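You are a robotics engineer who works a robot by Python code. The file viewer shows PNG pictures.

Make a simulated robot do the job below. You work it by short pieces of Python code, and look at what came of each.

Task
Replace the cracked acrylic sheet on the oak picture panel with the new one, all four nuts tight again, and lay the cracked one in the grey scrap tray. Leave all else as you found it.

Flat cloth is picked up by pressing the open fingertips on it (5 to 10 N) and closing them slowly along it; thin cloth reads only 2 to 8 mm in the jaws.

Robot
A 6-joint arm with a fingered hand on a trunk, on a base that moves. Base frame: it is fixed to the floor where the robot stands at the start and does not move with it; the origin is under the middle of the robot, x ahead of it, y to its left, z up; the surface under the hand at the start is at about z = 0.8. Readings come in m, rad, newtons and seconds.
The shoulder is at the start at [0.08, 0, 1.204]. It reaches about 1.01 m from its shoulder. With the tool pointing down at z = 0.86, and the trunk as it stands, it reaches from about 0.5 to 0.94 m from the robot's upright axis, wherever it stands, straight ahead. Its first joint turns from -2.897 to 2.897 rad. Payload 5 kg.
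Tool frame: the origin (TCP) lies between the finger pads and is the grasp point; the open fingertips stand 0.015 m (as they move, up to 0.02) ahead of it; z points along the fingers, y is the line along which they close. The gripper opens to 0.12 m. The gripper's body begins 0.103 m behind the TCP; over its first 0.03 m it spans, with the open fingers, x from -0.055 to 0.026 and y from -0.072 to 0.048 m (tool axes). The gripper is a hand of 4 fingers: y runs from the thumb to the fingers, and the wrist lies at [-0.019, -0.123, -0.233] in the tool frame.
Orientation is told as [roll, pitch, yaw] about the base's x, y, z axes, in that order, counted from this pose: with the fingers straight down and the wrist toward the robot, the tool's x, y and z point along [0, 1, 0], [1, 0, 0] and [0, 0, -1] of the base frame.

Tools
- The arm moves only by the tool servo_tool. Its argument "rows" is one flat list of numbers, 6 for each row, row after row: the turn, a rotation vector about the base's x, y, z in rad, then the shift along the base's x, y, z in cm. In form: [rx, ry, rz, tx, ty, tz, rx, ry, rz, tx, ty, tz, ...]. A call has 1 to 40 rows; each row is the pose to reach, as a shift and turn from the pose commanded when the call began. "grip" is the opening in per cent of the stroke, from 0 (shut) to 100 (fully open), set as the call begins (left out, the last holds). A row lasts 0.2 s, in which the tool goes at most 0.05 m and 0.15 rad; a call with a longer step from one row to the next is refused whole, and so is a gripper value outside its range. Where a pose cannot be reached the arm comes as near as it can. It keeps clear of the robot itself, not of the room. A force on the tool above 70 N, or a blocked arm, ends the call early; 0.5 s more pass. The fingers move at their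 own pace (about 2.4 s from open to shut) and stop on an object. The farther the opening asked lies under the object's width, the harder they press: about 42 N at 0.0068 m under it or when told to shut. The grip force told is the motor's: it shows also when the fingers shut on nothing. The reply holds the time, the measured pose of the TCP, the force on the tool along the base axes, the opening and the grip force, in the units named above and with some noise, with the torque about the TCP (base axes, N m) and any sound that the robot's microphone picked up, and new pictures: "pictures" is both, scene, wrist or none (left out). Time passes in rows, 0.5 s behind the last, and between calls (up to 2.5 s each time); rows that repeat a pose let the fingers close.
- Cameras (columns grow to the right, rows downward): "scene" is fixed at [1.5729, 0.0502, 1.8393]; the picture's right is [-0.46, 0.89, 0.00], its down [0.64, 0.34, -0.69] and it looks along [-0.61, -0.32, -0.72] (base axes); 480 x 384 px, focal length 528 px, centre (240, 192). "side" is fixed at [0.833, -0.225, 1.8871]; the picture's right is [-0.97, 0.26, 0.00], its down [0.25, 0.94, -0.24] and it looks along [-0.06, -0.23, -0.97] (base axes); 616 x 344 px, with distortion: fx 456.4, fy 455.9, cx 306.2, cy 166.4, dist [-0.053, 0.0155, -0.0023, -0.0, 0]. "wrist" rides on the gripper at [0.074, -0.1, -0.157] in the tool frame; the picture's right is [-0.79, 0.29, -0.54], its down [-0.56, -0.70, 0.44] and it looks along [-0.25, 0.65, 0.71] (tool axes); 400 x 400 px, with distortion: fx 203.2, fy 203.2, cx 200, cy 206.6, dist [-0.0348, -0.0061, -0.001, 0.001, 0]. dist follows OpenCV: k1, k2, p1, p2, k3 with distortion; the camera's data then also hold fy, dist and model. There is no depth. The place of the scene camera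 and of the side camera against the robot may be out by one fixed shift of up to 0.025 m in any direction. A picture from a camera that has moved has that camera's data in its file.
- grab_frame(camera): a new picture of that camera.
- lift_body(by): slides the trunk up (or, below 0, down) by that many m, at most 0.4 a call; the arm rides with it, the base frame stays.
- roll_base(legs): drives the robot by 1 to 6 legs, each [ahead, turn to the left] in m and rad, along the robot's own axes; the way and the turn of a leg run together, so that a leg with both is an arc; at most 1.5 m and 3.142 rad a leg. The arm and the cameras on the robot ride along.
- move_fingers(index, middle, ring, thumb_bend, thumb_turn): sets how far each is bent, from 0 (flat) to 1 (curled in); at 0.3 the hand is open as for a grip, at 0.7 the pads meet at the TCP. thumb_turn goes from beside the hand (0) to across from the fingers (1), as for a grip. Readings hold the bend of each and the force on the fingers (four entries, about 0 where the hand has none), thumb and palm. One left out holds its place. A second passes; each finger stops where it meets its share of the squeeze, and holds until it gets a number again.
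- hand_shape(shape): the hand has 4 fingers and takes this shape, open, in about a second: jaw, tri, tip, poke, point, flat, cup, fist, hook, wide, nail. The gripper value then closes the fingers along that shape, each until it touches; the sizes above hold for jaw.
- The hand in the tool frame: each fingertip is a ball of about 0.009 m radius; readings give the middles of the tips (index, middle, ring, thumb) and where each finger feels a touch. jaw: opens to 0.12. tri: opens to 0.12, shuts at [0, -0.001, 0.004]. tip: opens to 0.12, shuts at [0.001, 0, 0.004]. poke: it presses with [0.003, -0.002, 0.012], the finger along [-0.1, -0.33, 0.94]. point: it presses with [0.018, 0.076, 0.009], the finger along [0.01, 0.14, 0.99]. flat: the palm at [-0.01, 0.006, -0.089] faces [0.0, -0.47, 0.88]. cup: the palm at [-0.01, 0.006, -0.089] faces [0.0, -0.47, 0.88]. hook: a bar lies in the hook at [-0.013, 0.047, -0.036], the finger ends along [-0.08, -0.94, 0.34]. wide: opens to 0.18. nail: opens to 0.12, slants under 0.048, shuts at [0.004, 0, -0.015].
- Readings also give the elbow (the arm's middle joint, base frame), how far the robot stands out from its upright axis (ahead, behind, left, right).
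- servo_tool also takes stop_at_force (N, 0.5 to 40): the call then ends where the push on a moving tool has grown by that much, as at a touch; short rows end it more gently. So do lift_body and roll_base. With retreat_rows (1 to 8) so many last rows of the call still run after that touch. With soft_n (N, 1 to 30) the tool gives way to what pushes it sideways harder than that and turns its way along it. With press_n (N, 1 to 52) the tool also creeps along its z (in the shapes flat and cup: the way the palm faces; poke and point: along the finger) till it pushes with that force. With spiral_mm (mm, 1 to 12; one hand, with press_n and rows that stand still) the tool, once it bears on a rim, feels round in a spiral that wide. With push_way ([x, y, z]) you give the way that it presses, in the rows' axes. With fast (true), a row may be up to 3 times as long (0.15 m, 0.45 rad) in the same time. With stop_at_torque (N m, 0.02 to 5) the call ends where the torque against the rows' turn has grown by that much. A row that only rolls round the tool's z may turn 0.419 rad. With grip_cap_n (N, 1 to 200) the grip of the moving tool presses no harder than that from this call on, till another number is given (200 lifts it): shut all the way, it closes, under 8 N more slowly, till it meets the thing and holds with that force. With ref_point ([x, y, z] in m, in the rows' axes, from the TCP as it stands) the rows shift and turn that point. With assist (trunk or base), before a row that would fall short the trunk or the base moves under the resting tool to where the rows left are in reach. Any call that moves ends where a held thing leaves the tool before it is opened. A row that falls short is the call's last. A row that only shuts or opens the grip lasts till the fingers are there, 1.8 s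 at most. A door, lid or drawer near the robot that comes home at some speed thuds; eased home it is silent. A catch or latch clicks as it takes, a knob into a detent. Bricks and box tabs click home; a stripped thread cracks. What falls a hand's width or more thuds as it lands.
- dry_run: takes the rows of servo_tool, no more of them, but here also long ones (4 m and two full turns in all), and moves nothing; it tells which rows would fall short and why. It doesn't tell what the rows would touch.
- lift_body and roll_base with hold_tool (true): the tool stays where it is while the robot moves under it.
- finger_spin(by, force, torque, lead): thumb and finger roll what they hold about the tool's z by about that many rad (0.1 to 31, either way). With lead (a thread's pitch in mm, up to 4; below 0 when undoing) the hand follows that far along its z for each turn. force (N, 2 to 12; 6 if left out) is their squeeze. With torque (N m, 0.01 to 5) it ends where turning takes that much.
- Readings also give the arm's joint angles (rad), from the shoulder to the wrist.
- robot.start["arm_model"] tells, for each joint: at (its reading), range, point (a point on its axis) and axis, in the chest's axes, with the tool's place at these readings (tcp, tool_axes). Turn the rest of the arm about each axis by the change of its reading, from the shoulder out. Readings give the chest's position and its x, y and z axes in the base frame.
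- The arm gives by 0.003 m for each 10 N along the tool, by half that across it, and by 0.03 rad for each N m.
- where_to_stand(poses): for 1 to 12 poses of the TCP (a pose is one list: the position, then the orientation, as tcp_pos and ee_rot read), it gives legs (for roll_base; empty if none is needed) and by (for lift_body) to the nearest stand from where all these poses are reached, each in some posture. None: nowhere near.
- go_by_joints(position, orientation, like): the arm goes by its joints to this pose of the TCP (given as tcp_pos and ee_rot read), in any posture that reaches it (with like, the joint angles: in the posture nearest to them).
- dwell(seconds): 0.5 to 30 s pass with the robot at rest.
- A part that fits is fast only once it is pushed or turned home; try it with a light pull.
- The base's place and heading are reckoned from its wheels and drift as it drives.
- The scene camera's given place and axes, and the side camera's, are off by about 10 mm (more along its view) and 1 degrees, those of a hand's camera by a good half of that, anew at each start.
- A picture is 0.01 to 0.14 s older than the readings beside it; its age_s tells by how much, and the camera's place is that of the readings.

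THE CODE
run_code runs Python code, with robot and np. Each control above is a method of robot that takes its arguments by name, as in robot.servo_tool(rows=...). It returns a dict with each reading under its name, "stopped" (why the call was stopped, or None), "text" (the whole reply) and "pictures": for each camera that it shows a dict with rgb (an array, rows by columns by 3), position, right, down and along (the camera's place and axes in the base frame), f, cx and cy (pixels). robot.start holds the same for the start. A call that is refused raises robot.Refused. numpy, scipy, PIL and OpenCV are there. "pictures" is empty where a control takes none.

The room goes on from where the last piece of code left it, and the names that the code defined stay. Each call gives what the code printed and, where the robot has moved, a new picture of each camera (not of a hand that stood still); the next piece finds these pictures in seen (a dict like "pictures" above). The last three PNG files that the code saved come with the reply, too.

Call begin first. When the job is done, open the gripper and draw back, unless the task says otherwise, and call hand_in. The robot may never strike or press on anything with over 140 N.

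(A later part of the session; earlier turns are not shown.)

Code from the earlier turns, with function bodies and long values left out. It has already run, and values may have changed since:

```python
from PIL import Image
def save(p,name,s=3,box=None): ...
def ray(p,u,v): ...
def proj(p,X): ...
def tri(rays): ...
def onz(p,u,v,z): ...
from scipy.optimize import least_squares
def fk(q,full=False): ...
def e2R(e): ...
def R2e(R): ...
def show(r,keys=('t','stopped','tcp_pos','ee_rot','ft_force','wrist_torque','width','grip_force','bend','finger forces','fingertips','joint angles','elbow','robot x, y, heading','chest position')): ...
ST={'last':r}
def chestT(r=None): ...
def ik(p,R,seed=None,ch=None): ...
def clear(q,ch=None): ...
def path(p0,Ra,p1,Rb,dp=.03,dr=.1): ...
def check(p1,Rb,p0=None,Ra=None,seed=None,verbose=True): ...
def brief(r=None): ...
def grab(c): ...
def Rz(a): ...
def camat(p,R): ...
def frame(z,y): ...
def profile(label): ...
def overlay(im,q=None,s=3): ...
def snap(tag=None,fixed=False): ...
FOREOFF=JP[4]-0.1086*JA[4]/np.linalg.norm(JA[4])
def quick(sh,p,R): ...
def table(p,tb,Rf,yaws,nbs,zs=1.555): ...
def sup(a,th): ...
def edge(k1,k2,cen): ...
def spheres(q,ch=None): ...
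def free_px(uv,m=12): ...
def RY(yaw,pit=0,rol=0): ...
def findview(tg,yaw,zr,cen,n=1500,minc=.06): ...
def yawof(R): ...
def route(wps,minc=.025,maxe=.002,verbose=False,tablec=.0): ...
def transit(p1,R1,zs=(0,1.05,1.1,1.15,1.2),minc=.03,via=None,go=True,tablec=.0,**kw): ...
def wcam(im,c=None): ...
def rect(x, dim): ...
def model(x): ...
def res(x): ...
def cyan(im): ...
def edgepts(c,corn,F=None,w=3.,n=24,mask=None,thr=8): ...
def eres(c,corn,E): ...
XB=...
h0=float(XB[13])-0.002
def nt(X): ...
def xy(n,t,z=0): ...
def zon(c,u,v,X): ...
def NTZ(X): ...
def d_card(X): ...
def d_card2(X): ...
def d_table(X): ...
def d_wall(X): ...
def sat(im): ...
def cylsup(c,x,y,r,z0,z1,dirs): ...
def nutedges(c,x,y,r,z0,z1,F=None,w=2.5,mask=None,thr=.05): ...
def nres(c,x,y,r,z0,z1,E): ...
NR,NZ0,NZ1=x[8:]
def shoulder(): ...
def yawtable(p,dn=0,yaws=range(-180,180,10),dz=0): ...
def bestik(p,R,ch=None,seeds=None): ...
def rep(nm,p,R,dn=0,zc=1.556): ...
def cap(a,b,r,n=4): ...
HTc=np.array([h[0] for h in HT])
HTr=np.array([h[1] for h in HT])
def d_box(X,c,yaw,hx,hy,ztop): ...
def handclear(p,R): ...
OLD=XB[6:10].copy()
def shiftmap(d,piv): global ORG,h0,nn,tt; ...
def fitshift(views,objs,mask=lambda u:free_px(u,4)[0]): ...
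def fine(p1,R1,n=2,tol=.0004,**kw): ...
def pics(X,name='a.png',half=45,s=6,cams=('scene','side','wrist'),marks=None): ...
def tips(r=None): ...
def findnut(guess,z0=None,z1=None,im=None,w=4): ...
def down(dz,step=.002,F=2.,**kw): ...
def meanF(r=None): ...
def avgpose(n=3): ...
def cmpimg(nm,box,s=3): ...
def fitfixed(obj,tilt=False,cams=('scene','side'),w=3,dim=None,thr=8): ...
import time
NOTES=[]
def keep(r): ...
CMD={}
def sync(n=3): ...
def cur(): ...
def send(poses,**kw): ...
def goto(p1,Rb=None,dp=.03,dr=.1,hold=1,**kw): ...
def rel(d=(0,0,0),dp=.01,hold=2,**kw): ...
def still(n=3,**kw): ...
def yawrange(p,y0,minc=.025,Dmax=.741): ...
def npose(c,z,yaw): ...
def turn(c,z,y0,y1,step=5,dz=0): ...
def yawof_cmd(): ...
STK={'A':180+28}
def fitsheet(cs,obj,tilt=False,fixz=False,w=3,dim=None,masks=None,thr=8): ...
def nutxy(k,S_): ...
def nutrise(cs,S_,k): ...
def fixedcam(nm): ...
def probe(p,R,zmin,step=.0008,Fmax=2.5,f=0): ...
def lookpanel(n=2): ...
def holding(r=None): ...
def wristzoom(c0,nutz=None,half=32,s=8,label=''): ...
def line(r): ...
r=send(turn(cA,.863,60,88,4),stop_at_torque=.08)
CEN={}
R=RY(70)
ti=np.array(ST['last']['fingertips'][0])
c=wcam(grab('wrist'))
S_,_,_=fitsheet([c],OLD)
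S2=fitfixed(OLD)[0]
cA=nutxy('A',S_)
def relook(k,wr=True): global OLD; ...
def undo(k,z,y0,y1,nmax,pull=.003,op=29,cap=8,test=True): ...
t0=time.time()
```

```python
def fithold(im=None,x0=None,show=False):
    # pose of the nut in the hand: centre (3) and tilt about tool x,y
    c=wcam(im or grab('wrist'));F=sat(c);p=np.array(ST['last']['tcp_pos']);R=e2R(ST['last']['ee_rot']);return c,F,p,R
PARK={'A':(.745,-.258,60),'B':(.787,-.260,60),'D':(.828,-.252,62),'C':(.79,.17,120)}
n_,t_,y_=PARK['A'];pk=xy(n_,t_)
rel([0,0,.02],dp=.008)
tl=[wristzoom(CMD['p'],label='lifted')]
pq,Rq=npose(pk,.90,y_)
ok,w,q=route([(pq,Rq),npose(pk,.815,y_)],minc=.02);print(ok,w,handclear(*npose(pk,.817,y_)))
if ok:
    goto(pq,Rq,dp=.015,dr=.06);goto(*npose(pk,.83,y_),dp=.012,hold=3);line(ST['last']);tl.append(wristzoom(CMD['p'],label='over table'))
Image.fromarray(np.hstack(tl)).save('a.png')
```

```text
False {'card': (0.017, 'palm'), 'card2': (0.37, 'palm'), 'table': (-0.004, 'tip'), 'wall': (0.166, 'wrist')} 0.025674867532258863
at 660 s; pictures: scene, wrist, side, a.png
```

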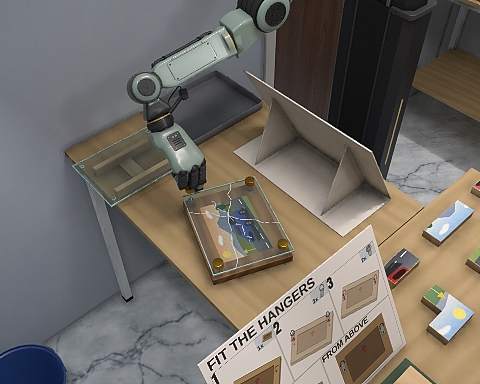

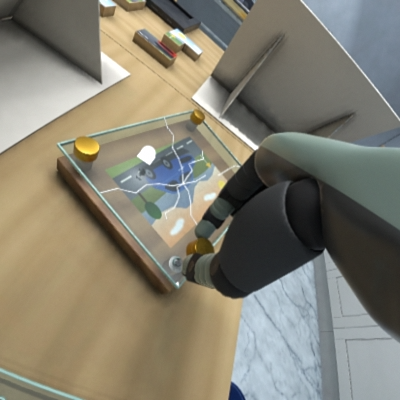

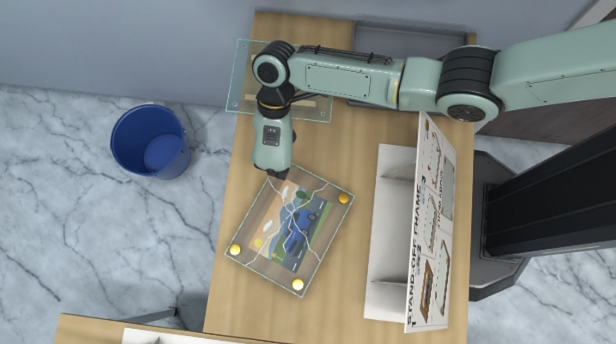

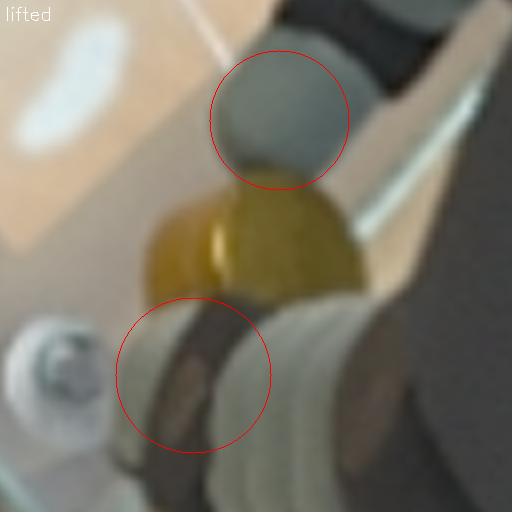

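```python
HAND={'c':HTc,'r':HTr}
def spheres(q,ch=None):
    cp,cR=ch if ch is not None else chestT()
    p,R,J,Rs=fk(q,True);fo=Rs[3][0]@FOREOFF+Rs[3][1]
    J=J@cR.T+cp;p=cR@p+cp;R=cR@R;fo=cR@fo+cp
    L=[]
    for a,b,ra,rb,nm in [(J[1],J[3],.06,.055,'upper'),(fo,J[5],.047,.039,'fore'),(J[5],p+R@[-.019,-.06,-.15],.046,.037,'wrist')]:
        for s in np.linspace(0,1,18): L.append((a+(b-a)*s,ra+(rb-ra)*s,nm))
    L.append((p+R@[.078,-.107,-.165],.025,'cam'))
    for c,r_ in zip(HAND['c'],HAND['r']): L.append((p+R@c,r_,'hand'))
    for f in ST['last']['fingertips']: L.append((p+R@np.array(f),.009,'tip'))
    return L
ok,w,q=route([(pq,Rq),npose(pk,.82,y_)],minc=.02);print(ok,w)
if ok:
    goto(pq,Rq,dp=.015,dr=.06);goto(*npose(pk,.828,y_),dp=.012,hold=3);line(ST['last']);tl=[wristzoom(CMD['p'],label='over table')]
    F0=meanF()[2];z=.828
    while z>.812:
        z-=.001;r=send([npose(pk,z,y_)]*3);F=meanF()[2]-F0;print(round(z,4),round(F,2),r['tcp_pos'][2],end='; ')
        if F>2.5: break
    line(r);tl.append(wristzoom(CMD['p'],label='down'))
    Image.fromarray(np.hstack(tl)).save('a.png')
```

```text
True {'card': (0.025, 'cam'), 'card2': (0.381, 'hand'), 'table': (0.003, 'tip'), 'wall': (0.166, 'wrist')}
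665.7 F [ 0.2  0.4 -0.9] w 0.0184 gf 3.3 ff 2.9 2.6 [0.0015, 0.0176, 0.0053] [0.0006, -0.0195, 0.0032] [-0.001, 0.0112, 0.0052] [-0.0036, -0.0118, 0.0047]
0.827 0.24 0.8265; 0.826 -0.1 0.8266; 0.825 0.16 0.8263; 0.824 0.06 0.8244; 0.823 0.62 0.8235; 0.822 0.48 0.8221; 0.821 0.14 0.821; 0.82 0.4 0.8205; 0.819 0.34 0.8192; 0.818 0.74 0.8181; 0.817 0.81 0.818; 0.816 0.94 0.8155; 0.815 2.01 0.8153; 0.814 2.29 0.8147;   >> 676.8 stopped in row 2: the held thing left the tool; the commanded pose is now the measured one
STOPPED stopped in row 2: the held thing left the tool; the commanded pose is now the measured one
0.813 1.2 0.8147;   >> 677.8 stopped in row 3: the held thing left the tool; the commanded pose is now the measured one
STOPPED stopped in row 3: the held thing left the tool; the commanded pose is now the measured one
0.812 5.47 0.8145; 677.8 F [-0.6  1.7  4.6] w 0.0088 gf 6.4 ff 0.0 0.0 [0.0028, 0.0077, 0.0022] [0.0004, -0.0095, 0.0027] None None
at 678 s; pictures: scene, wrist, side, a.png
```

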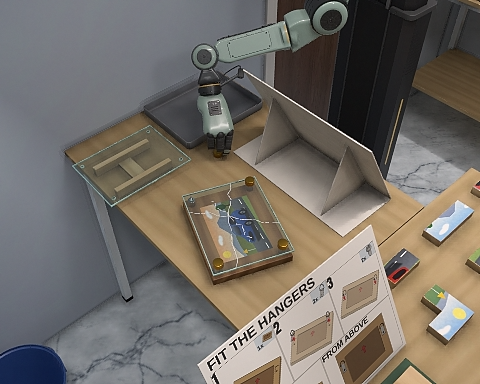

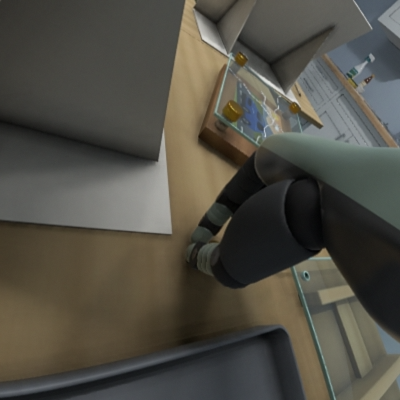

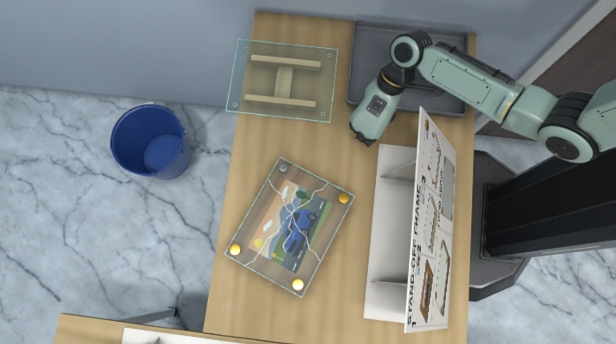

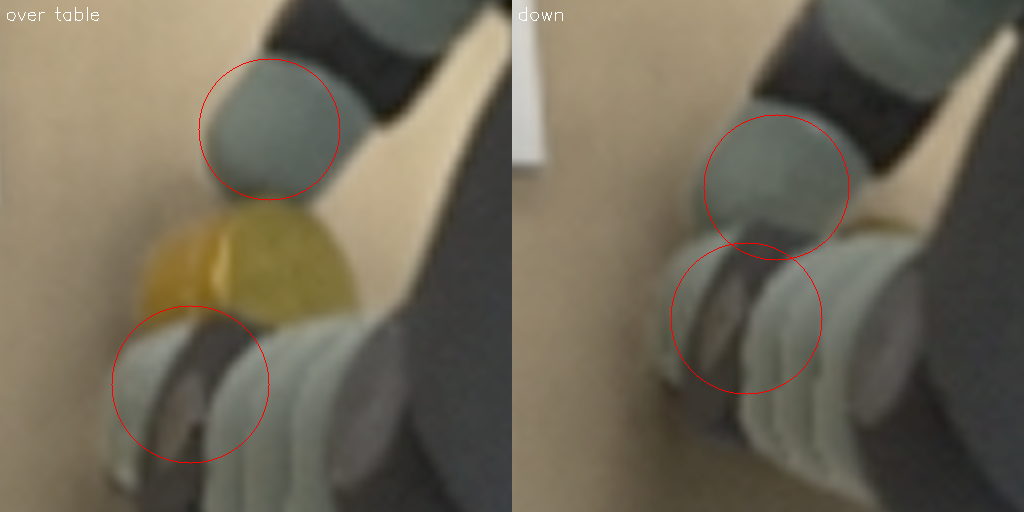

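```python
rel([0,0,.004],dp=.002);sync(2);rel([0,0,.05],dp=.01);still(3,grip=34)
pics(xy(.765,-.265,.808),half=30,s=9)
```

```text
at 684 s; pictures: scene, wrist, side, a.png
```

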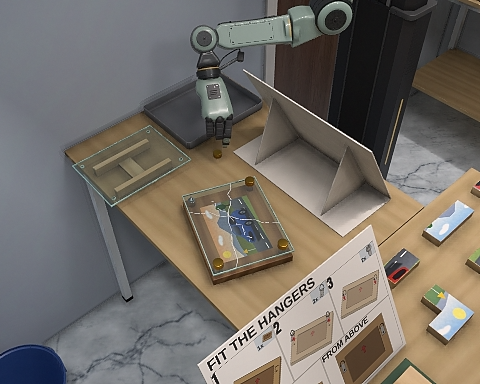

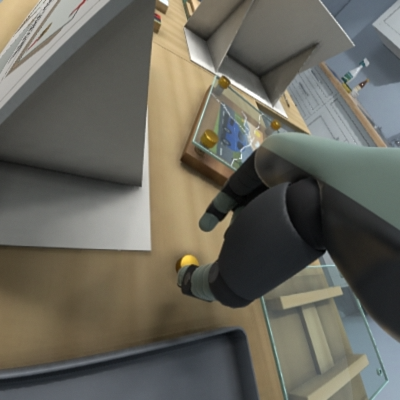

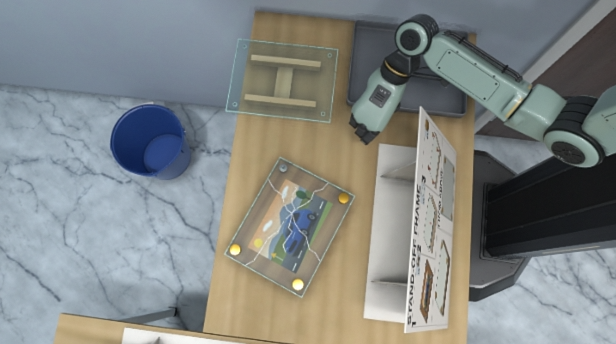

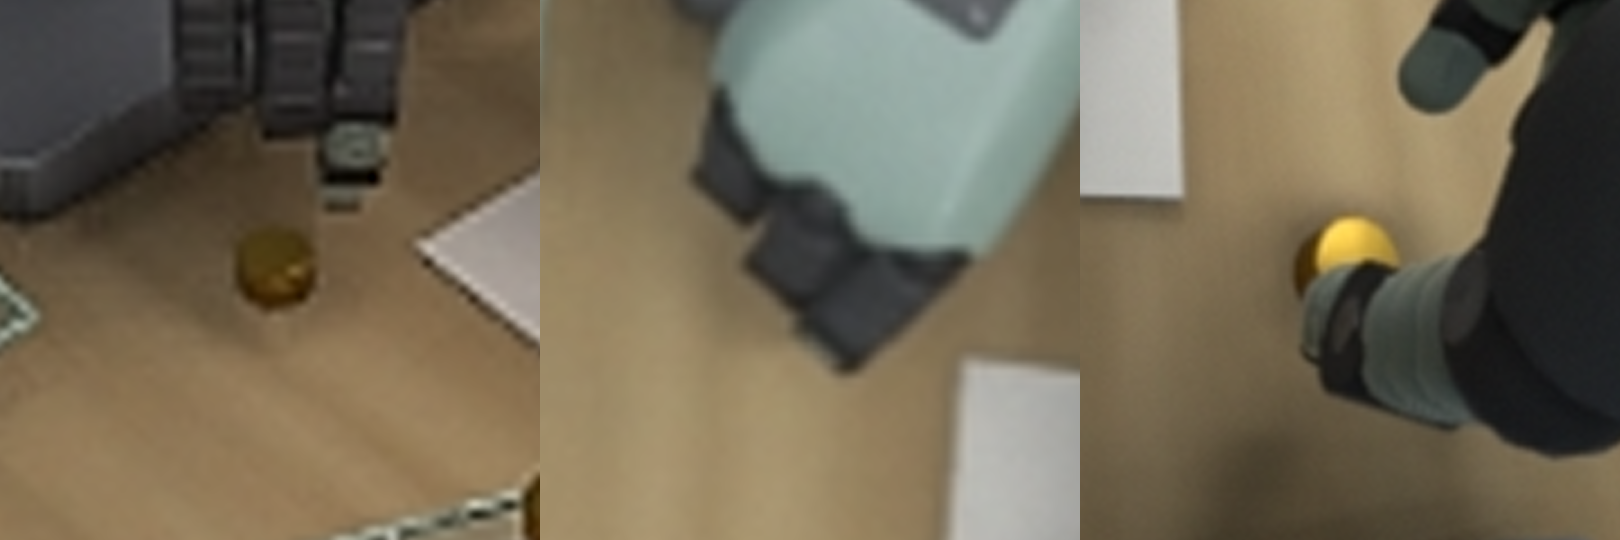

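```python
ZT=.803
def tablenut(guess,cams=('scene','side'),z0=None):
    z0=ZT if z0 is None else z0
    cs=[fixedcam(n) if n!='wrist' else wcam(grab('wrist')) for n in cams];Fs=[sat(c) for c in cs];x=np.array(guess[:2],float)
    for it in range(5):
        E=[nutedges(c,*x,NR,z0+.002,z0+.0125,F=F,w=4 if it<3 else 2,thr=.07) for c,F in zip(cs,Fs)]
        s=least_squares(lambda x:np.concatenate([nres(c,*x,NR,z0+.002,z0+.0125,e) for c,e in zip(cs,E)]),x,loss='cauchy',f_scale=.5);x=s.x
    return x,[len(e) for e in E],round(float(np.median(abs(s.fun))),2)
f=tablenut(xy(.765,-.267),('scene',));print(f,nt(np.r_[f[0],0]));PARKED={'A':f[0]}
rel([0,0,.05]);goto(*npose(xy(.83,-.22),.95,90))
keep(robot.hand_shape(shape='tri'));still(6,grip=32,grip_cap_n=8);r=keep(robot.dwell(seconds=.6));print(r['fingertips'],r['width'])
HT=cap([0,-.034,-.123],[0,-.046,-.057],.016)+cap([0,-.046,-.057],[0,-.04,-.023],.011)+cap([0,-.04,-.023],[0,-.029,.004],.009)
for x_ in(.011,-.012): HT+=cap([x_,.036,-.1],[x_,.046,-.045],.011)+cap([x_,.046,-.045],[x_,.029,.004],.01,5)
for x_ in(-.036,): HT+=cap([x_,.036,-.1],[x_,.025,-.043],.011)+cap([x_,.025,-.043],[x_,-.005,-.05],.01)
for x_ in(.006,-.037): HT+=cap([x_,.03,-.1],[x_,-.05,-.145],.02,6)
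HT+=cap([0,-.08,-.18],[.078,-.107,-.165],.014)
HTc=np.array([h[0] for h in HT]);HTr=np.array([h[1] for h in HT]);HAND={'c':HTc,'r':HTr}
PO=np.array([0,.0015,0.]);XB[6:10]=OLD
for k,ys in [('B',range(130,185,6)),('C',range(80,120,5)),('D',range(-30,55,10))]:
    c=nutxy(k,OLD);q=np.array([-.2,.5,0,.9,.3,-1.5,{'B':-2.5,'C':-1.5,'D':0}[k]])
    for y in ys:
        q,e=ik(*npose(c,.863,y),q);w=clear(q);print(k,y,round(e,4),q.round(2),w['card'],w['card2'])
for k,(n_,t_,y_) in {'B':(.82,-.205,155),'C':(.79,.175,122),'D':(.965,.195,35)}.items():
    rep('park '+k,*npose(xy(n_,t_),.817,y_),0,1.559);print(handclear(*npose(xy(n_,t_),.817,y_)))
```

```text
(array([ 0.6287, -0.5073]), [24], 0.05) [ 0.7647 -0.2625  0.    ]
[[0.0115, 0.0287, 0.0046], [-0.0118, 0.0279, 0.0048], [-0.0328, -0.008, -0.0658], [-0.0003, -0.0307, 0.0028]] 0.0396
B 130 0.0 [-0.05  0.33  0.    1.08  0.5  -1.82 -2.22] (0.017, 'fore') (0.302, 'hand')
B 136 0.0 [-0.07  0.36  0.    1.04  0.47 -1.85 -2.31] (0.021, 'fore') (0.302, 'hand')
B 142 0.0 [-0.09  0.38  0.    1.    0.43 -1.87 -2.39] (0.025, 'fore') (0.302, 'hand')
B 148 0.0 [-0.11  0.4   0.    0.97  0.39 -1.89 -2.47] (0.029, 'fore') (0.303, 'hand')
B 154 0.0 [-0.13  0.42  0.    0.94  0.35 -1.91 -2.56] (0.033, 'fore') (0.304, 'hand')
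B 160 0.0 [-0.16  0.44  0.    0.91  0.3  -1.93 -2.64] (0.036, 'fore') (0.306, 'hand')
B 166 0.0 [-0.18  0.45  0.    0.89  0.25 -1.94 -2.73] (0.038, 'fore') (0.309, 'hand')
B 172 0.0 [-0.21  0.46  0.    0.87  0.2  -1.95 -2.81] (0.04, 'fore') (0.311, 'hand')
B 178 0.0 [-0.23  0.47  0.    0.86  0.15 -1.96 -2.89] (0.041, 'fore') (0.306, 'wrist')
B 184 0.0 [-0.25  0.47  0.    0.86  0.1  -1.97 -2.98] (0.041, 'fore') (0.293, 'wrist')
C 80 0.0 [-0.37  0.37  0.    1.02  0.62 -1.12 -1.26] (0.02, 'fore') (0.105, 'hand')
C 85 0.0 [-0.36  0.41  0.    0.96  0.64 -1.16 -1.35] (0.027, 'fore') (0.105, 'hand')
C 90 0.0 [-0.36  0.44  0.    0.9   0.66 -1.2  -1.44] (0.034, 'fore') (0.106, 'hand')
C 95 0.0 [-0.36  0.49  0.    0.84  0.67 -1.23 -1.53] (0.042, 'fore') (0.105, 'hand')
C 100 0.0 [-0.35  0.53  0.    0.76  0.68 -1.26 -1.63] (0.052, 'fore') (0.105, 'hand')
C 105 0.0 [-0.36  0.58  0.    0.67  0.68 -1.28 -1.72] (0.065, 'fore') (0.105, 'hand')
C 110 0.0 [-0.36  0.64  0.    0.55  0.68 -1.29 -1.82] (0.081, 'fore') (0.102, 'hand')
C 115 0.0 [-0.36  0.73  0.    0.38  0.68 -1.27 -1.94] (0.105, 'fore') (0.1, 'hand')
D -30 0.0 [-0.53  0.75  0.    0.35 -0.74 -0.87  1.45] (0.097, 'fore') (0.074, 'cam')
D -20 0.0 [-0.5   0.62  0.    0.59 -0.63 -0.85  1.16] (0.068, 'fore') (0.085, 'cam')
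D -10 0.0 [-0.47  0.56  0.    0.7  -0.52 -0.78  0.9 ] (0.055, 'fore') (0.1, 'cam')
D 0 0.0 [-0.43  0.53  0.    0.77 -0.37 -0.72  0.61] (0.049, 'fore') (0.117, 'cam')
D 10 0.0 [-0.4   0.51  0.    0.79 -0.18 -0.67  0.3 ] (0.047, 'fore') (0.137, 'cam')
D 20 0.0 [-0.36  0.52  0.    0.78  0.02 -0.65 -0.04] (0.05, 'fore') (0.159, 'cam')
D 30 0.0 [-0.32  0.55  0.    0.73  0.23 -0.66 -0.37] (0.057, 'fore') (0.178, 'hand')
D 40 0.0 [-0.28  0.6   0.    0.64  0.42 -0.68 -0.7 ] (0.071, 'fore') (0.172, 'hand')
D 50 0.0 [-0.25  0.69  0.    0.47  0.6  -0.7  -1.02] (0.097, 'fore') (0.168, 'hand')
park B [ 0.08  0.68  0.    0.31  0.19 -1.61 -2.87] {'card': (0.064, 'hand')}
0.03438423093723976
park C [-0.52  0.61  0.    0.46  0.7  -1.21 -1.94] {'card': (0.043, 'fore'), 'card2': (0.05, 'hand')}
0.03061824898011823
park D unreachable
0.02884279271694342
at 692 s; pictures: scene, wrist, side
```

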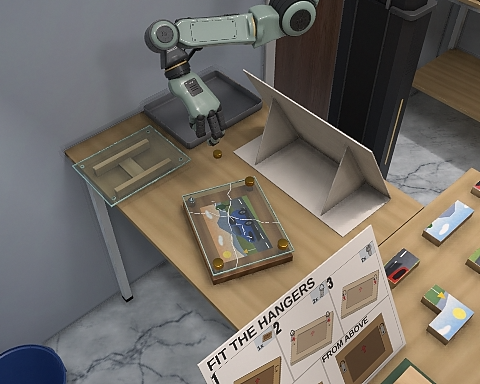

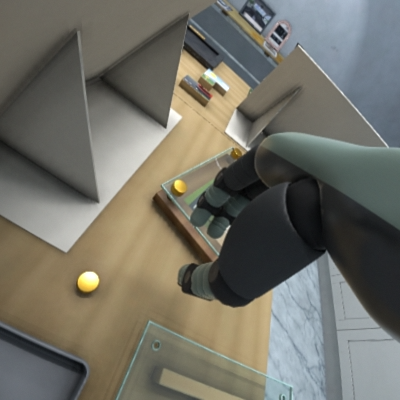

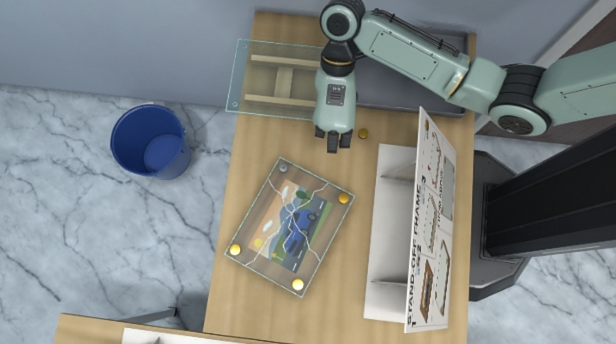

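```python
c=nutxy('B',OLD)
for z in [.863,.87,.88,.89,.90,.92,.95]:
    row=''
    for y in [110,120,130,140,150,160,177]:
        q,e=ik(*npose(c,z,y),[-.1,.4,0,1.,.4,-1.8,-2.4]);row+='%4d:%5.2f/%3d%s'%(y,q[5],clear(q)['card'][0]*1000,'!' if e>.001 else ' ')
    print(z,row)
```

```text
0.863  110:-1.71/  5  120:-1.77/ 11  130:-1.82/ 17  140:-1.87/ 23  150:-1.90/ 30  160:-1.93/ 36  177:-1.96/ 41 
0.87  110:-1.73/  8  120:-1.79/ 13  130:-1.84/ 19  140:-1.89/ 25  150:-1.92/ 31  160:-1.95/ 36  177:-1.99/ 41 
0.88  110:-1.75/ 12  120:-1.82/ 17  130:-1.87/ 22  140:-1.92/ 27  150:-1.96/ 33  160:-1.99/ 38  177:-2.01/ 43!
0.89  110:-1.78/ 16  120:-1.84/ 21  130:-1.90/ 25  140:-1.95/ 30  150:-1.99/ 35  160:-2.01/ 39! 177:-2.01/ 47!
0.9  110:-1.80/ 21  120:-1.87/ 24  130:-1.93/ 29  140:-1.98/ 33  150:-2.01/ 37! 160:-2.01/ 42! 177:-2.01/ 51!
0.92  110:-1.85/ 30  120:-1.92/ 32  130:-1.98/ 35  140:-2.01/ 37! 150:-2.01/ 41! 160:-2.01/ 48! 177:-2.01/ 62!
0.95  110:-1.92/ 43  120:-2.00/ 44  130:-2.01/ 42! 140:-2.01/ 42! 150:-2.01/ 46! 160:-2.01/ 58! 177:-2.01/ 89!
at 692 s; pictures: none, as the robot has not moved
```

```python
c=nutxy('B',OLD)
wps=[npose(xy(.82,-.16),.92,105),npose(c,.905,125),npose(c,.885,142)]
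ok,w,q=route(wps,minc=.022);print(ok,w)
if ok:
    for p_,R_ in wps: goto(p_,R_,hold=0)
    still(3);relook('B');c=CEN['B'];goto(*npose(c,.8632,142),dp=.005,hold=3);line(ST['last']);tl=[wristzoom(c,(.848,.8606),label='open')]
    r=still(2,grip=0,grip_cap_n=12);print(r['text']);tl.append(wristzoom(c,(.848,.8606),label='shut'))
    Image.fromarray(np.hstack(tl)).save('a.png')
```

```text
True {'card': (0.028, 'fore'), 'card2': (0.302, 'hand'), 'table': (0.068, 'hand'), 'wall': (0.219, 'wrist')}
   look B [ 0.7198 -0.3526] [ 0.7218 -0.3524] [57] 0.06 yaw 0.8481
697.9 F [ 0.   0.3 -0.1] w 0.0396 gf 0.1 ff 0.0 0.1 [0.0115, 0.0287, 0.0046] [-0.0003, -0.0307, 0.0028] None None
t: 699.6
tcp_pos: [0.7191, -0.3535, 0.8633]
ee_rot: [0.0, -0.003, 2.129]
ft_force: [0.0, 1.5, -0.7]
mean force: [-0.34, 0.25, 0.15]
wrist_torque: [0.02, -0.07, -0.01]
width: 0.0162
grip_force: 8.7
shape: tri
bend: [0.68, 0.66, 0.97, 0.62, 1.0]
finger forces: [3.1, 4.7, 0.0, 0.0, 6.6, 0.1]
fingertips: [[0.0108, 0.0118, 0.0049], [-0.011, 0.0154, 0.005], [-0.0328, -0.008, -0.069], [0.0001, -0.0224, 0.0032]]
touch: [[0.007, 0.0074, 0.0044], [-0.0081, 0.0084, 0.0058], -, [0.0002, -0.0137, 0.0039]]
joint angles: [-0.087, 0.382, 0.0, 1.005, 0.431, -1.876, -2.391]
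elbow: [0.4887, -0.3507, 1.1942]
joints allow a turn about the tool's z of: [5.061, -0.698]
trunk travel left (down, up): [-0.839, 0.001]
robot x, y, heading: [0.2354, -0.2678, -0.372]
stands out: [0.646, 0.296, 0.338, 0.338]
chest position: [0.234, -0.2716, 1.5588]
chest axes: [[0.9299, -0.3679, 0.0001], [0.3679, 0.9299, -0.0001], [0.0, 0.0001, 1.0]]
at 700 s; pictures: scene, wrist, side, a.png
```

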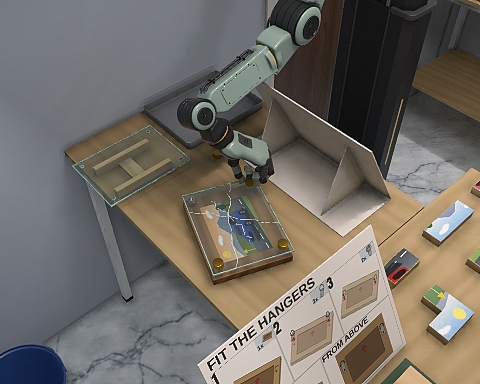

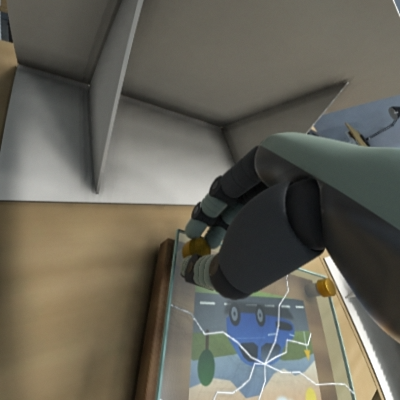

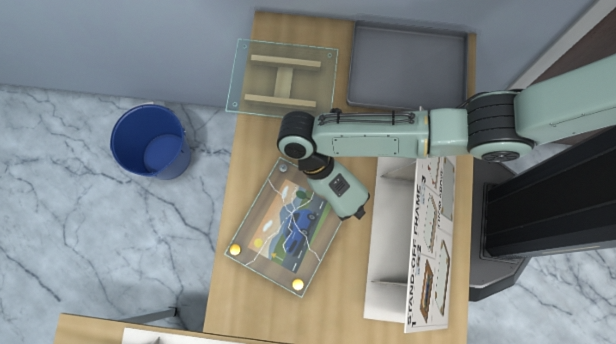

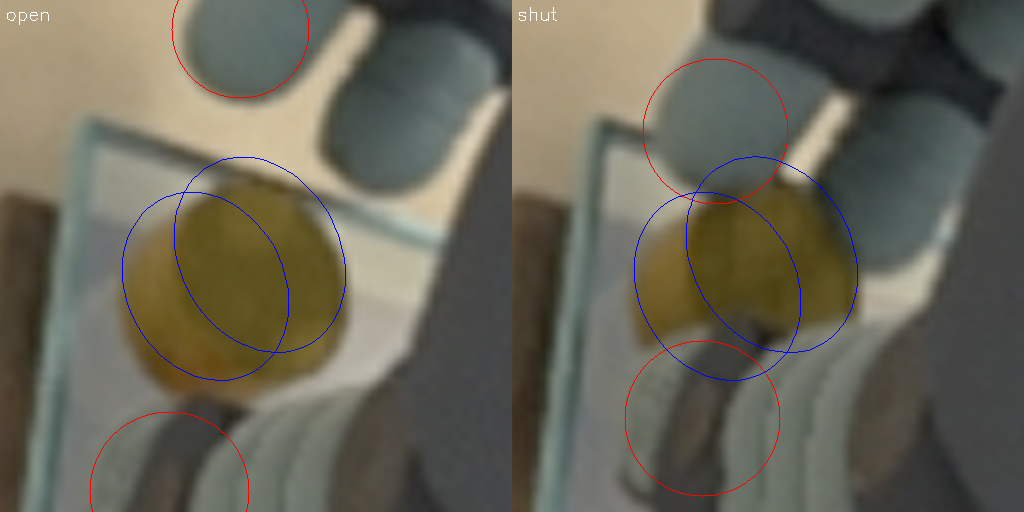

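```python
def touchcentre(r=None):
    r=r or ST['last'];tc=r.get('touch') or [None]*4;T=[tc[i] for i in(0,1,3)]
    if any(t is None for t in T): return None
    T=np.array(T)[:,:2];s=least_squares(lambda c:np.linalg.norm(T-c,axis=1)-.012,[0,0]);return s.x
def holding(r=None):
    r=r or ST['last'];tc=r.get('touch') or [None]*4
    f=[t for t in tc[:2] if t is not None]
    return len(f)>0 and tc[3] is not None and max(t[1] for t in f)-tc[3][1]>.016 and r['grip_force']>2
def recentre(k,gain=1.,rs=None):
    cs=[touchcentre(r) for r in (rs or [ST['last']])];cs=[c for c in cs if c is not None]
    if not cs: return None
    c=np.mean(cs,0);CEN[k]=CEN[k]+gain*(CMD['R']@np.r_[c-PO[:2],0])[:2];return c
rs=[keep(robot.dwell(seconds=.5)) for i in range(2)];print(recentre('B',1,rs),CEN['B'])
still(2,grip=30);goto(*npose(CEN['B'],.8632,142),hold=2);r=still(2,grip=0,grip_cap_n=16);print(touchcentre(),r['finger forces'],r['grip_force'],meanF())
for y in [143.5,145,146.5,148,150,152,155,158,162,167,174]:
    r=send([npose(CEN['B'],.8632,y)]*2);print(y,round(np.degrees(r['ee_rot'][2]-h0),1),r['wrist_torque'],meanF(r).round(1),r['finger forces'],r['fingertips'][3],touchcentre())
STK['B']=32
```

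```text
[-0.0018 -0.0014] [ 0.7229 -0.3541]
[0.0006 0.002 ] [5.1, 6.6, 0.0, 0.1, 9.4, 0.0] 11.1 [0.01 0.53 0.08]
143.5 143.7 [0.04, -0.05, -0.05] [1.3 1.8 0. ] [4.5, 8.0, 0.0, 0.1, 10.2, 0.0] [0.0012, -0.0182, 0.003] [0.0004 0.0015]
145 145.2 [0.0, 0.05, -0.04] [-0.3 -0.1  0.9] [5.1, 7.0, 0.0, 0.0, 10.9, 0.0] [0.0012, -0.0182, 0.003] [-0.0006  0.0013]
146.5 146.5 [0.01, -0.01, -0.05] [-0.2 -1.   1.1] [4.9, 6.7, 0.0, 0.0, 10.9, 0.1] [0.0012, -0.0182, 0.003] [0.0001 0.0017]
148 148.2 [0.0, 0.01, -0.03] [-1.4  1.6  0. ] [5.3, 7.0, 0.0, 0.0, 10.0, 0.1] [0.0012, -0.0182, 0.003] [0.0003 0.0016]
150 150.2 [0.01, -0.02, -0.02] [0.4 1.7 0.5] [4.9, 7.0, 0.1, 0.1, 10.3, 0.0] [0.0003, -0.0181, 0.0028] [-0.0003  0.0016]
152 151.7 [0.05, 0.02, -0.05] [0.5 2.9 0.4] [6.7, 9.6, 0.1, 0.0, 13.0, 0.1] [0.0003, -0.0181, 0.0028] [-0.0004  0.0026]
155 155.1 [0.05, 0.02, -0.06] [-0.5  2.1  0.5] [5.4, 7.2, 0.0, 0.1, 9.2, 0.0] [0.0003, -0.0181, 0.0028] [-0.0001  0.0022]
158 158.2 [0.05, 0.01, -0.05] [-0.2  2.1 -0.4] [5.2, 7.7, 0.0, 0.0, 9.7, 0.1] [0.0003, -0.0181, 0.0028] [0.0001 0.0027]
162 162.2 [0.07, 0.01, -0.05] [-1.9  2.6  0.4] [6.1, 8.7, 0.0, 0.0, 10.7, 0.0] [0.0008, -0.0175, 0.0028] [-0.      0.0023]
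167 167.0 [0.06, 0.03, -0.02] [-1.9  2.6  0.5] [7.1, 8.8, 0.0, 0.1, 10.8, 0.0] [0.0008, -0.0175, 0.0028] [-0.0003  0.0027]
174 174.2 [-0.02, 0.01, -0.03] [-0.1  2.6  0.2] [5.2, 8.1, 0.1, 0.0, 9.2, 0.0] [-0.0004, -0.0181, 0.0034] [-0.0002  0.0023]
at 713 s; pictures: scene, wrist, side
```

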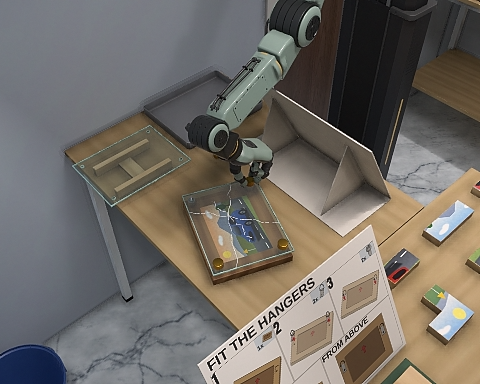

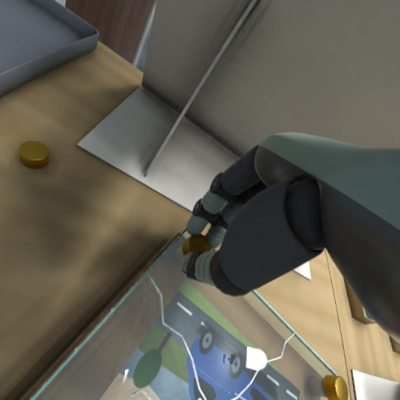

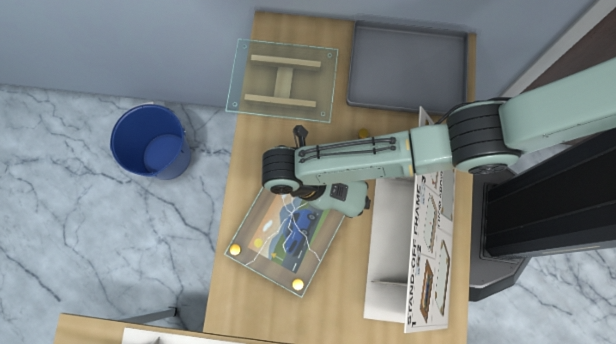

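```python
PITCH=.00125
def leant(since): return any(t>since and ('leant' in l or 'thud' in l) for t,l in NOTES)
def zof(k): return .8632+min(STK[k],1500)/360*PITCH
def undo(k,y0,y1,nmax,test_from=1150,pull=.003,op=29,cap=9,stop_at=None):
    tstart=ST['last']['t']
    for i in range(nmax):
        if stop_at and STK[k]>=stop_at: break
        c=CEN[k];yn=yawof_cmd();yn+=360*round((y0-yn)/360);z=zof(k);test=STK[k]+abs(y1-y0)>test_from
        r=send([npose(c,z,yn)]*2+(turn(c,z,yn,y0,8) if abs(yn-y0)>.5 else [])+[npose(c,z,y0)]*1,grip=op)
        r1=still(1,grip=0,grip_cap_n=cap)
        if not holding(r1): print('bad grip');line(r1);return None
        r=send(turn(c,z,y0,y1,6)+([npose(c,z+pull,y1)]*4 if test else []))
        F=meanF();STK[k]+=abs(y1-y0)
        if test or i%4==0: print(STK[k],'F',F.round(1),'Tz',r['wrist_torque'][2],'dz %.4f'%(r['tcp_pos'][2]-z),'w',r['width'],r['finger forces'],touchcentre(r1),touchcentre(r),c)
        if leant(tstart): return None
        if test and F[2]>-1.2:
            r=send([npose(c,z+pull+.003,y1)]*5);F2=meanF();print('   more pull',F2.round(1),'dz %.4f'%(r['tcp_pos'][2]-z),r['width'],r.get('touch'))
            if F2[2]>-1.3 and holding(r): return True
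        if test: r=send([npose(c,z,y1)]*1)
        recentre(k,.4,[r1,r])
    still(2,grip=op)
    return False
t0=time.time();print(undo('B',142,174,22),time.time()-t0)
print(fitfixed(OLD))
Image.fromarray(wristzoom(CEN['B'],(.848,.8606),label='B')).save('a.png')
```

```text
64 F [0.4 0.  0.9] Tz -0.03 dz 0.0002 w 0.0191 [3.9, 3.8, 0.0, 0.1, 7.5, 0.0] [0.0004 0.0037] [-0.0005  0.0033] [ 0.7229 -0.3541]
192 F [ 0.  -0.1 -0.2] Tz -0.06 dz -0.0002 w 0.0179 [3.7, 4.3, 0.0, 0.0, 7.6, 0.1] [-0.0005  0.0017] [-0.0013  0.0019] [ 0.7223 -0.3536]
320 F [ 0.2 -0.3  0. ] Tz -0.01 dz 0.0001 w 0.0179 [4.5, 4.2, 0.0, 0.0, 7.7, 0.1] [0.0006 0.0016] [0.0003 0.0016] [ 0.7226 -0.3537]
448 F [-0.8  1.   1.8] Tz -0.02 dz -0.0012 w 0.0173 [3.7, 7.0, 0.0, 0.0, 8.1, 0.0] [0.0011 0.0006] [-0.      0.0015] [ 0.722  -0.3535]
576 F [-2.3  0.3 -1. ] Tz 0.0 dz -0.0006 w 0.0183 [5.5, 4.4, 0.0, 0.0, 6.7, 0.0] [-0.0005  0.0018] [0.0005 0.002 ] [ 0.7219 -0.3535]
704 F [ 1.1  1.4 -0.4] Tz -0.04 dz 0.0001 w 0.0176 [3.1, 4.9, 0.0, 0.0, 7.3, 0.0] [0.0007 0.0014] [0.0005 0.0012] [ 0.7219 -0.3531]
False 330.03743410110474
(array([ 0.8528, -0.3232,  0.847 ,  0.8498]), [120, 94], 0.08)
at 843 s; pictures: scene, wrist, side, a.png
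```

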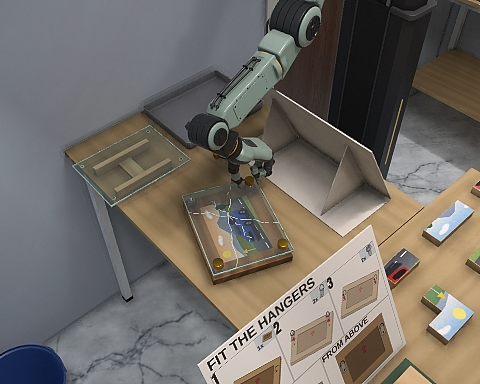

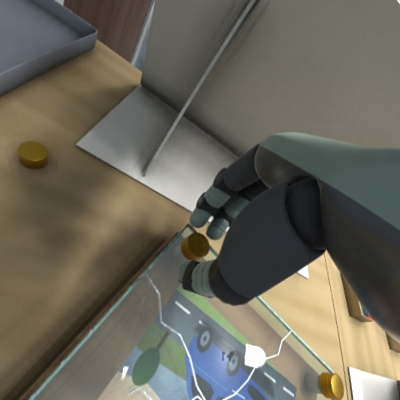

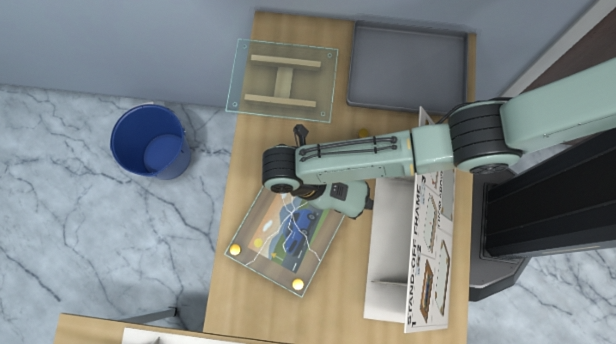

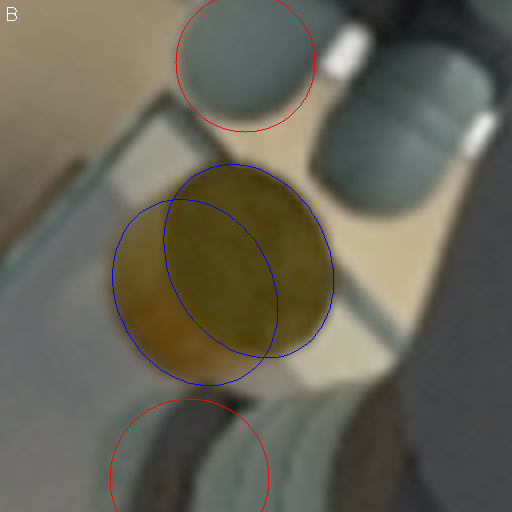

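```python
goto(*npose(CEN['B'],.866,142),hold=1);goto(*npose(CEN['B'],.885,138),dp=.01,hold=3,grip=32)
cs=[fixedcam('scene'),fixedcam('side')];S2,n_,e_=fitsheet(cs,OLD);print({k:nutrise(cs[:1],S2,k) for k in 'BCD'})
R=RY(138);ti=np.array(ST['last']['fingertips'][3]);print(ti)
p_=np.r_[CEN['B'],.8606+.009+.008]-R@ti
print(route([(p_+[0,0,.005],R),(p_-[0,0,.008],R)],minc=.015))
```

```text
{'B': np.float64(2.36), 'C': np.float64(-0.25), 'D': np.float64(-0.63)}
[-0.0005 -0.0298  0.0034]
(True, {'card': (0.016, 'fore'), 'card2': (0.285, 'hand'), 'table': (0.056, 'tip'), 'wall': (0.347, 'upper')}, array([-0.119 ,  0.2995,  0.    ,  1.1632,  0.4847, -1.8973, -2.2635]))
at 846 s; pictures: scene, wrist, side
```

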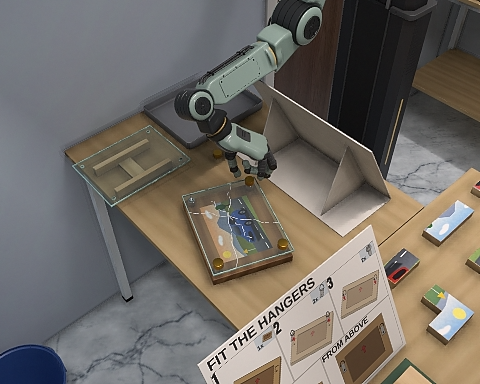

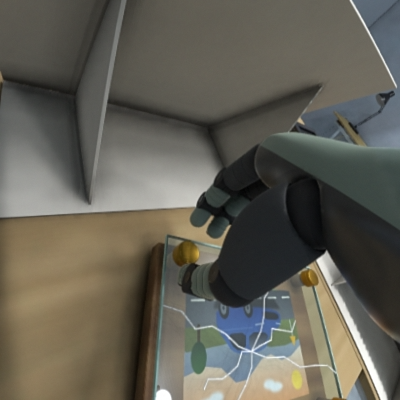

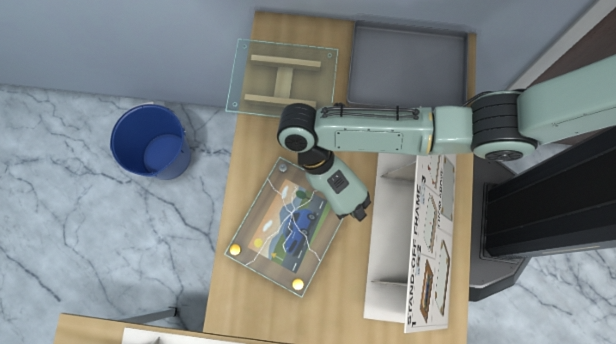

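```python
goto(*npose(CEN['B'],zof('B'),142),dp=.006,hold=1)
t0=time.time();res_=undo('B',142,173,28);print(res_,time.time()-t0)
Image.fromarray(wristzoom(CEN['B'],label='B')).save('a.png')
```

```text
767 F [-2.3  0.2  0.6] Tz -0.04 dz -0.0001 w 0.0196 [4.1, 4.5, 0.1, 0.0, 7.0, 0.0] [-0.0003  0.0015] [0.0001 0.0016] [ 0.7217 -0.3536]
891 F [ 2.7 -1.4 -0.1] Tz -0.03 dz -0.0004 w 0.0176 [3.1, 4.0, 0.0, 0.0, 8.8, 0.1] [-0.0006  0.0017] [-0.0003  0.0013] [ 0.7215 -0.3535]
1015 F [-2.5 -0.9 -0.3] Tz -0.01 dz -0.0013 w 0.0182 [5.4, 3.9, 0.0, 0.0, 7.0, 0.1] [-0.0001  0.0015] [0.0015 0.0017] [ 0.722  -0.3531]
1139 F [-1.8 -0.5  0.8] Tz -0.01 dz -0.0003 w 0.0173 [5.2, 3.7, 0.0, 0.1, 6.7, 0.0] [-0.0001  0.0005] [-0.0004  0.0011] [ 0.7219 -0.3531]
1170 F [-0.7 -0.2 -1.1] Tz -0.02 dz 0.0033 w 0.0171 [2.6, 1.8, 0.0, 0.1, 3.4, 0.1] [-0.0006  0.001 ] [0.0011 0.0006] [ 0.7222 -0.3531]
   more pull [-1.2  1.2  2.4] dz 0.0072 0.0128 [[0.0083, 0.0086, 0.0117], [-0.0058, 0.0109, 0.0138], None, [0.0004, -0.0113, 0.0108]]
True 212.4737639427185
at 933 s; pictures: scene, wrist, side, a.png
```

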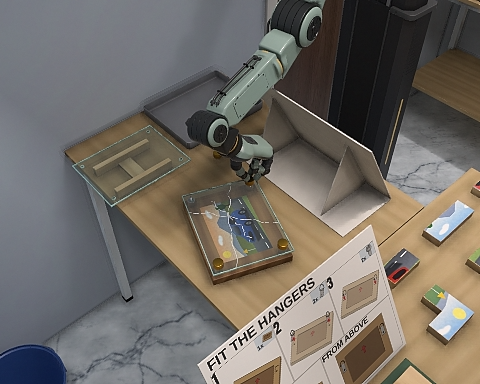

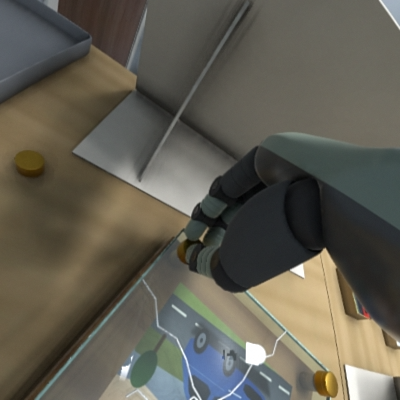

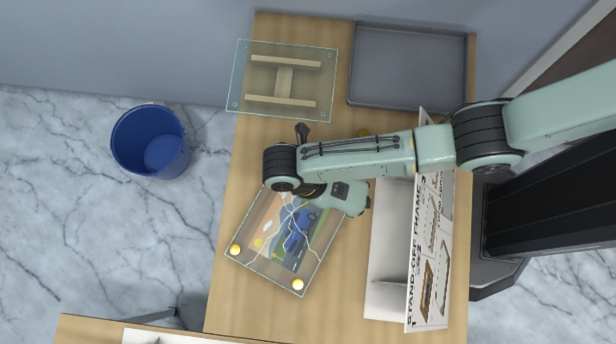

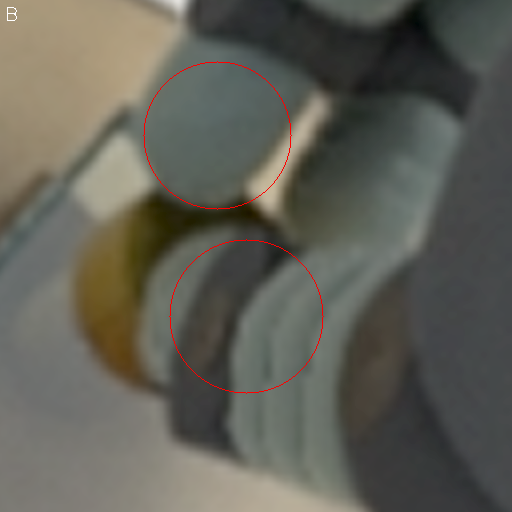

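```python
def holding(r=None):
    r=r or ST['last'];tc=r.get('touch') or [None]*4
    f=[t for t in tc[:2] if t is not None]
    return len(f)>0 and tc[3] is not None and max(t[1] for t in f)-tc[3][1]>.016 and r['grip_force']>2 and np.mean([t[2] for t in f+[tc[3]]])<.008
def zof(k): return .8632+max(0,min(STK[k],1550)/360*PITCH-.0035)
still(3,grip=31);goto(*npose(CEN['B'],zof('B'),173),dp=.004,hold=1)
t0=time.time();res_=undo('B',142,173,20);print(res_,time.time()-t0)
Image.fromarray(wristzoom(CEN['B'],label='B')).save('a.png')
```

```text
1201 F [-0.4  0.7 -3.6] Tz -0.04 dz 0.0013 w 0.0162 [3.7, 5.0, 0.0, 0.0, 6.6, 0.1] [0.0005 0.0011] [-0.0003  0.002 ] [ 0.7222 -0.3531]
1232 F [-1.8  1.8 -3.6] Tz -0.01 dz 0.0013 w 0.0145 [4.4, 6.0, 0.0, 0.0, 6.5, 0.1] [-0.0002  0.0003] [0.0005 0.0008] [ 0.7223 -0.3532]
1263 F [-1.8 -0.3 -5.3] Tz -0.02 dz 0.0009 w 0.0166 [5.4, 3.4, 0.1, 0.1, 7.4, 0.0] [-0.0004  0.0008] [0.0007 0.0011] [ 0.7226 -0.3535]
1294 F [-1.9  1.6 -3. ] Tz -0.02 dz 0.0012 w 0.0174 [3.5, 6.1, 0.1, 0.0, 5.7, 0.0] [0.001  0.0007] [0.0018 0.0012] [ 0.7228 -0.3537]
1325 F [-1.3 -0.9 -3.8] Tz -0.01 dz 0.0011 w 0.0199 [3.7, 3.8, 0.1, 0.1, 5.5, 0.0] [-0.0008  0.0007] [0.0012 0.0018] [ 0.7226 -0.3541]
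1356 F [-2.4 -1.3 -5.7] Tz 0.01 dz 0.0010 w 0.0161 [4.6, 4.5, 0.0, 0.0, 6.8, 0.0] [-0.0003  0.0004] [0.0002 0.0014] [ 0.7228 -0.3542]
1387 F [-2.4 -0.8 -4.6] Tz -0.01 dz 0.0009 w 0.017 [5.9, 3.6, 0.0, 0.0, 6.4, 0.1] [-0.0001  0.0011] [0.0007 0.002 ] [ 0.723  -0.3544]
1418 F [-0.6 -0.2 -6.3] Tz 0.0 dz 0.0020 w 0.0169 [4.4, 3.8, 0.0, 0.0, 6.4, 0.0] [0.0007 0.0026] [0.0006 0.0014] [ 0.7231 -0.3546]
1449 F [-0.8 -0.2 -3.4] Tz 0.0 dz 0.0012 w 0.0144 [4.9, 3.8, 0.0, 0.0, 7.0, 0.1] [ 0.0004 -0.0001] [0.0008 0.0004] [ 0.7227 -0.3547]
1480 F [ 0.3 -0.5 -4.9] Tz -0.01 dz 0.0018 w 0.0167 [4.1, 3.4, 0.0, 0.1, 6.9, 0.0] [0.0001 0.0016] [0.0003 0.0016] [ 0.7231 -0.3552]
1511 F [-1.5 -0.9 -5.8] Tz -0.03 dz 0.0016 w 0.0168 [4.8, 4.7, 0.0, 0.0, 7.0, 0.0] [-0.0001  0.0006] [0.0001 0.001 ] [ 0.723  -0.3554]
1542 F [-0.6 -0.5 -4.8] Tz -0.05 dz 0.0016 w 0.0167 [3.8, 4.8, 0.1, 0.1, 7.2, 0.1] [0.0006 0.001 ] [0.0004 0.0013] [ 0.7233 -0.3555]
1573 F [-2.2  0.1 -3.8] Tz -0.04 dz 0.0007 w 0.0167 [5.7, 3.2, 0.0, 0.1, 6.2, 0.1] [-0.0003 -0.0004] [-0.0002  0.0009] [ 0.7234 -0.3556]
1604 F [-1.  -0.5 -3.6] Tz -0.02 dz 0.0025 w 0.0167 [5.2, 3.3, 0.0, 0.0, 6.3, 0.0] [0.0014 0.0016] [0.0009 0.0017] [ 0.724  -0.3557]
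1635 F [-0.9  0.  -0.7] Tz -0.03 dz 0.0024 w 0.0165 [3.9, 5.2, 0.0, 0.0, 7.7, 0.1] [0.0005 0.0015] [0.0001 0.0014] [ 0.7238 -0.3561]
   more pull [-0.2 -0.  -0.7] dz 0.0056 0.0169 [[0.0082, 0.0111, 0.0048], [-0.0083, 0.0116, 0.0047], None, [-0.0004, -0.0112, 0.0026]]
True 214.81689548492432
at 1038 s; pictures: scene, wrist, side, a.png
```

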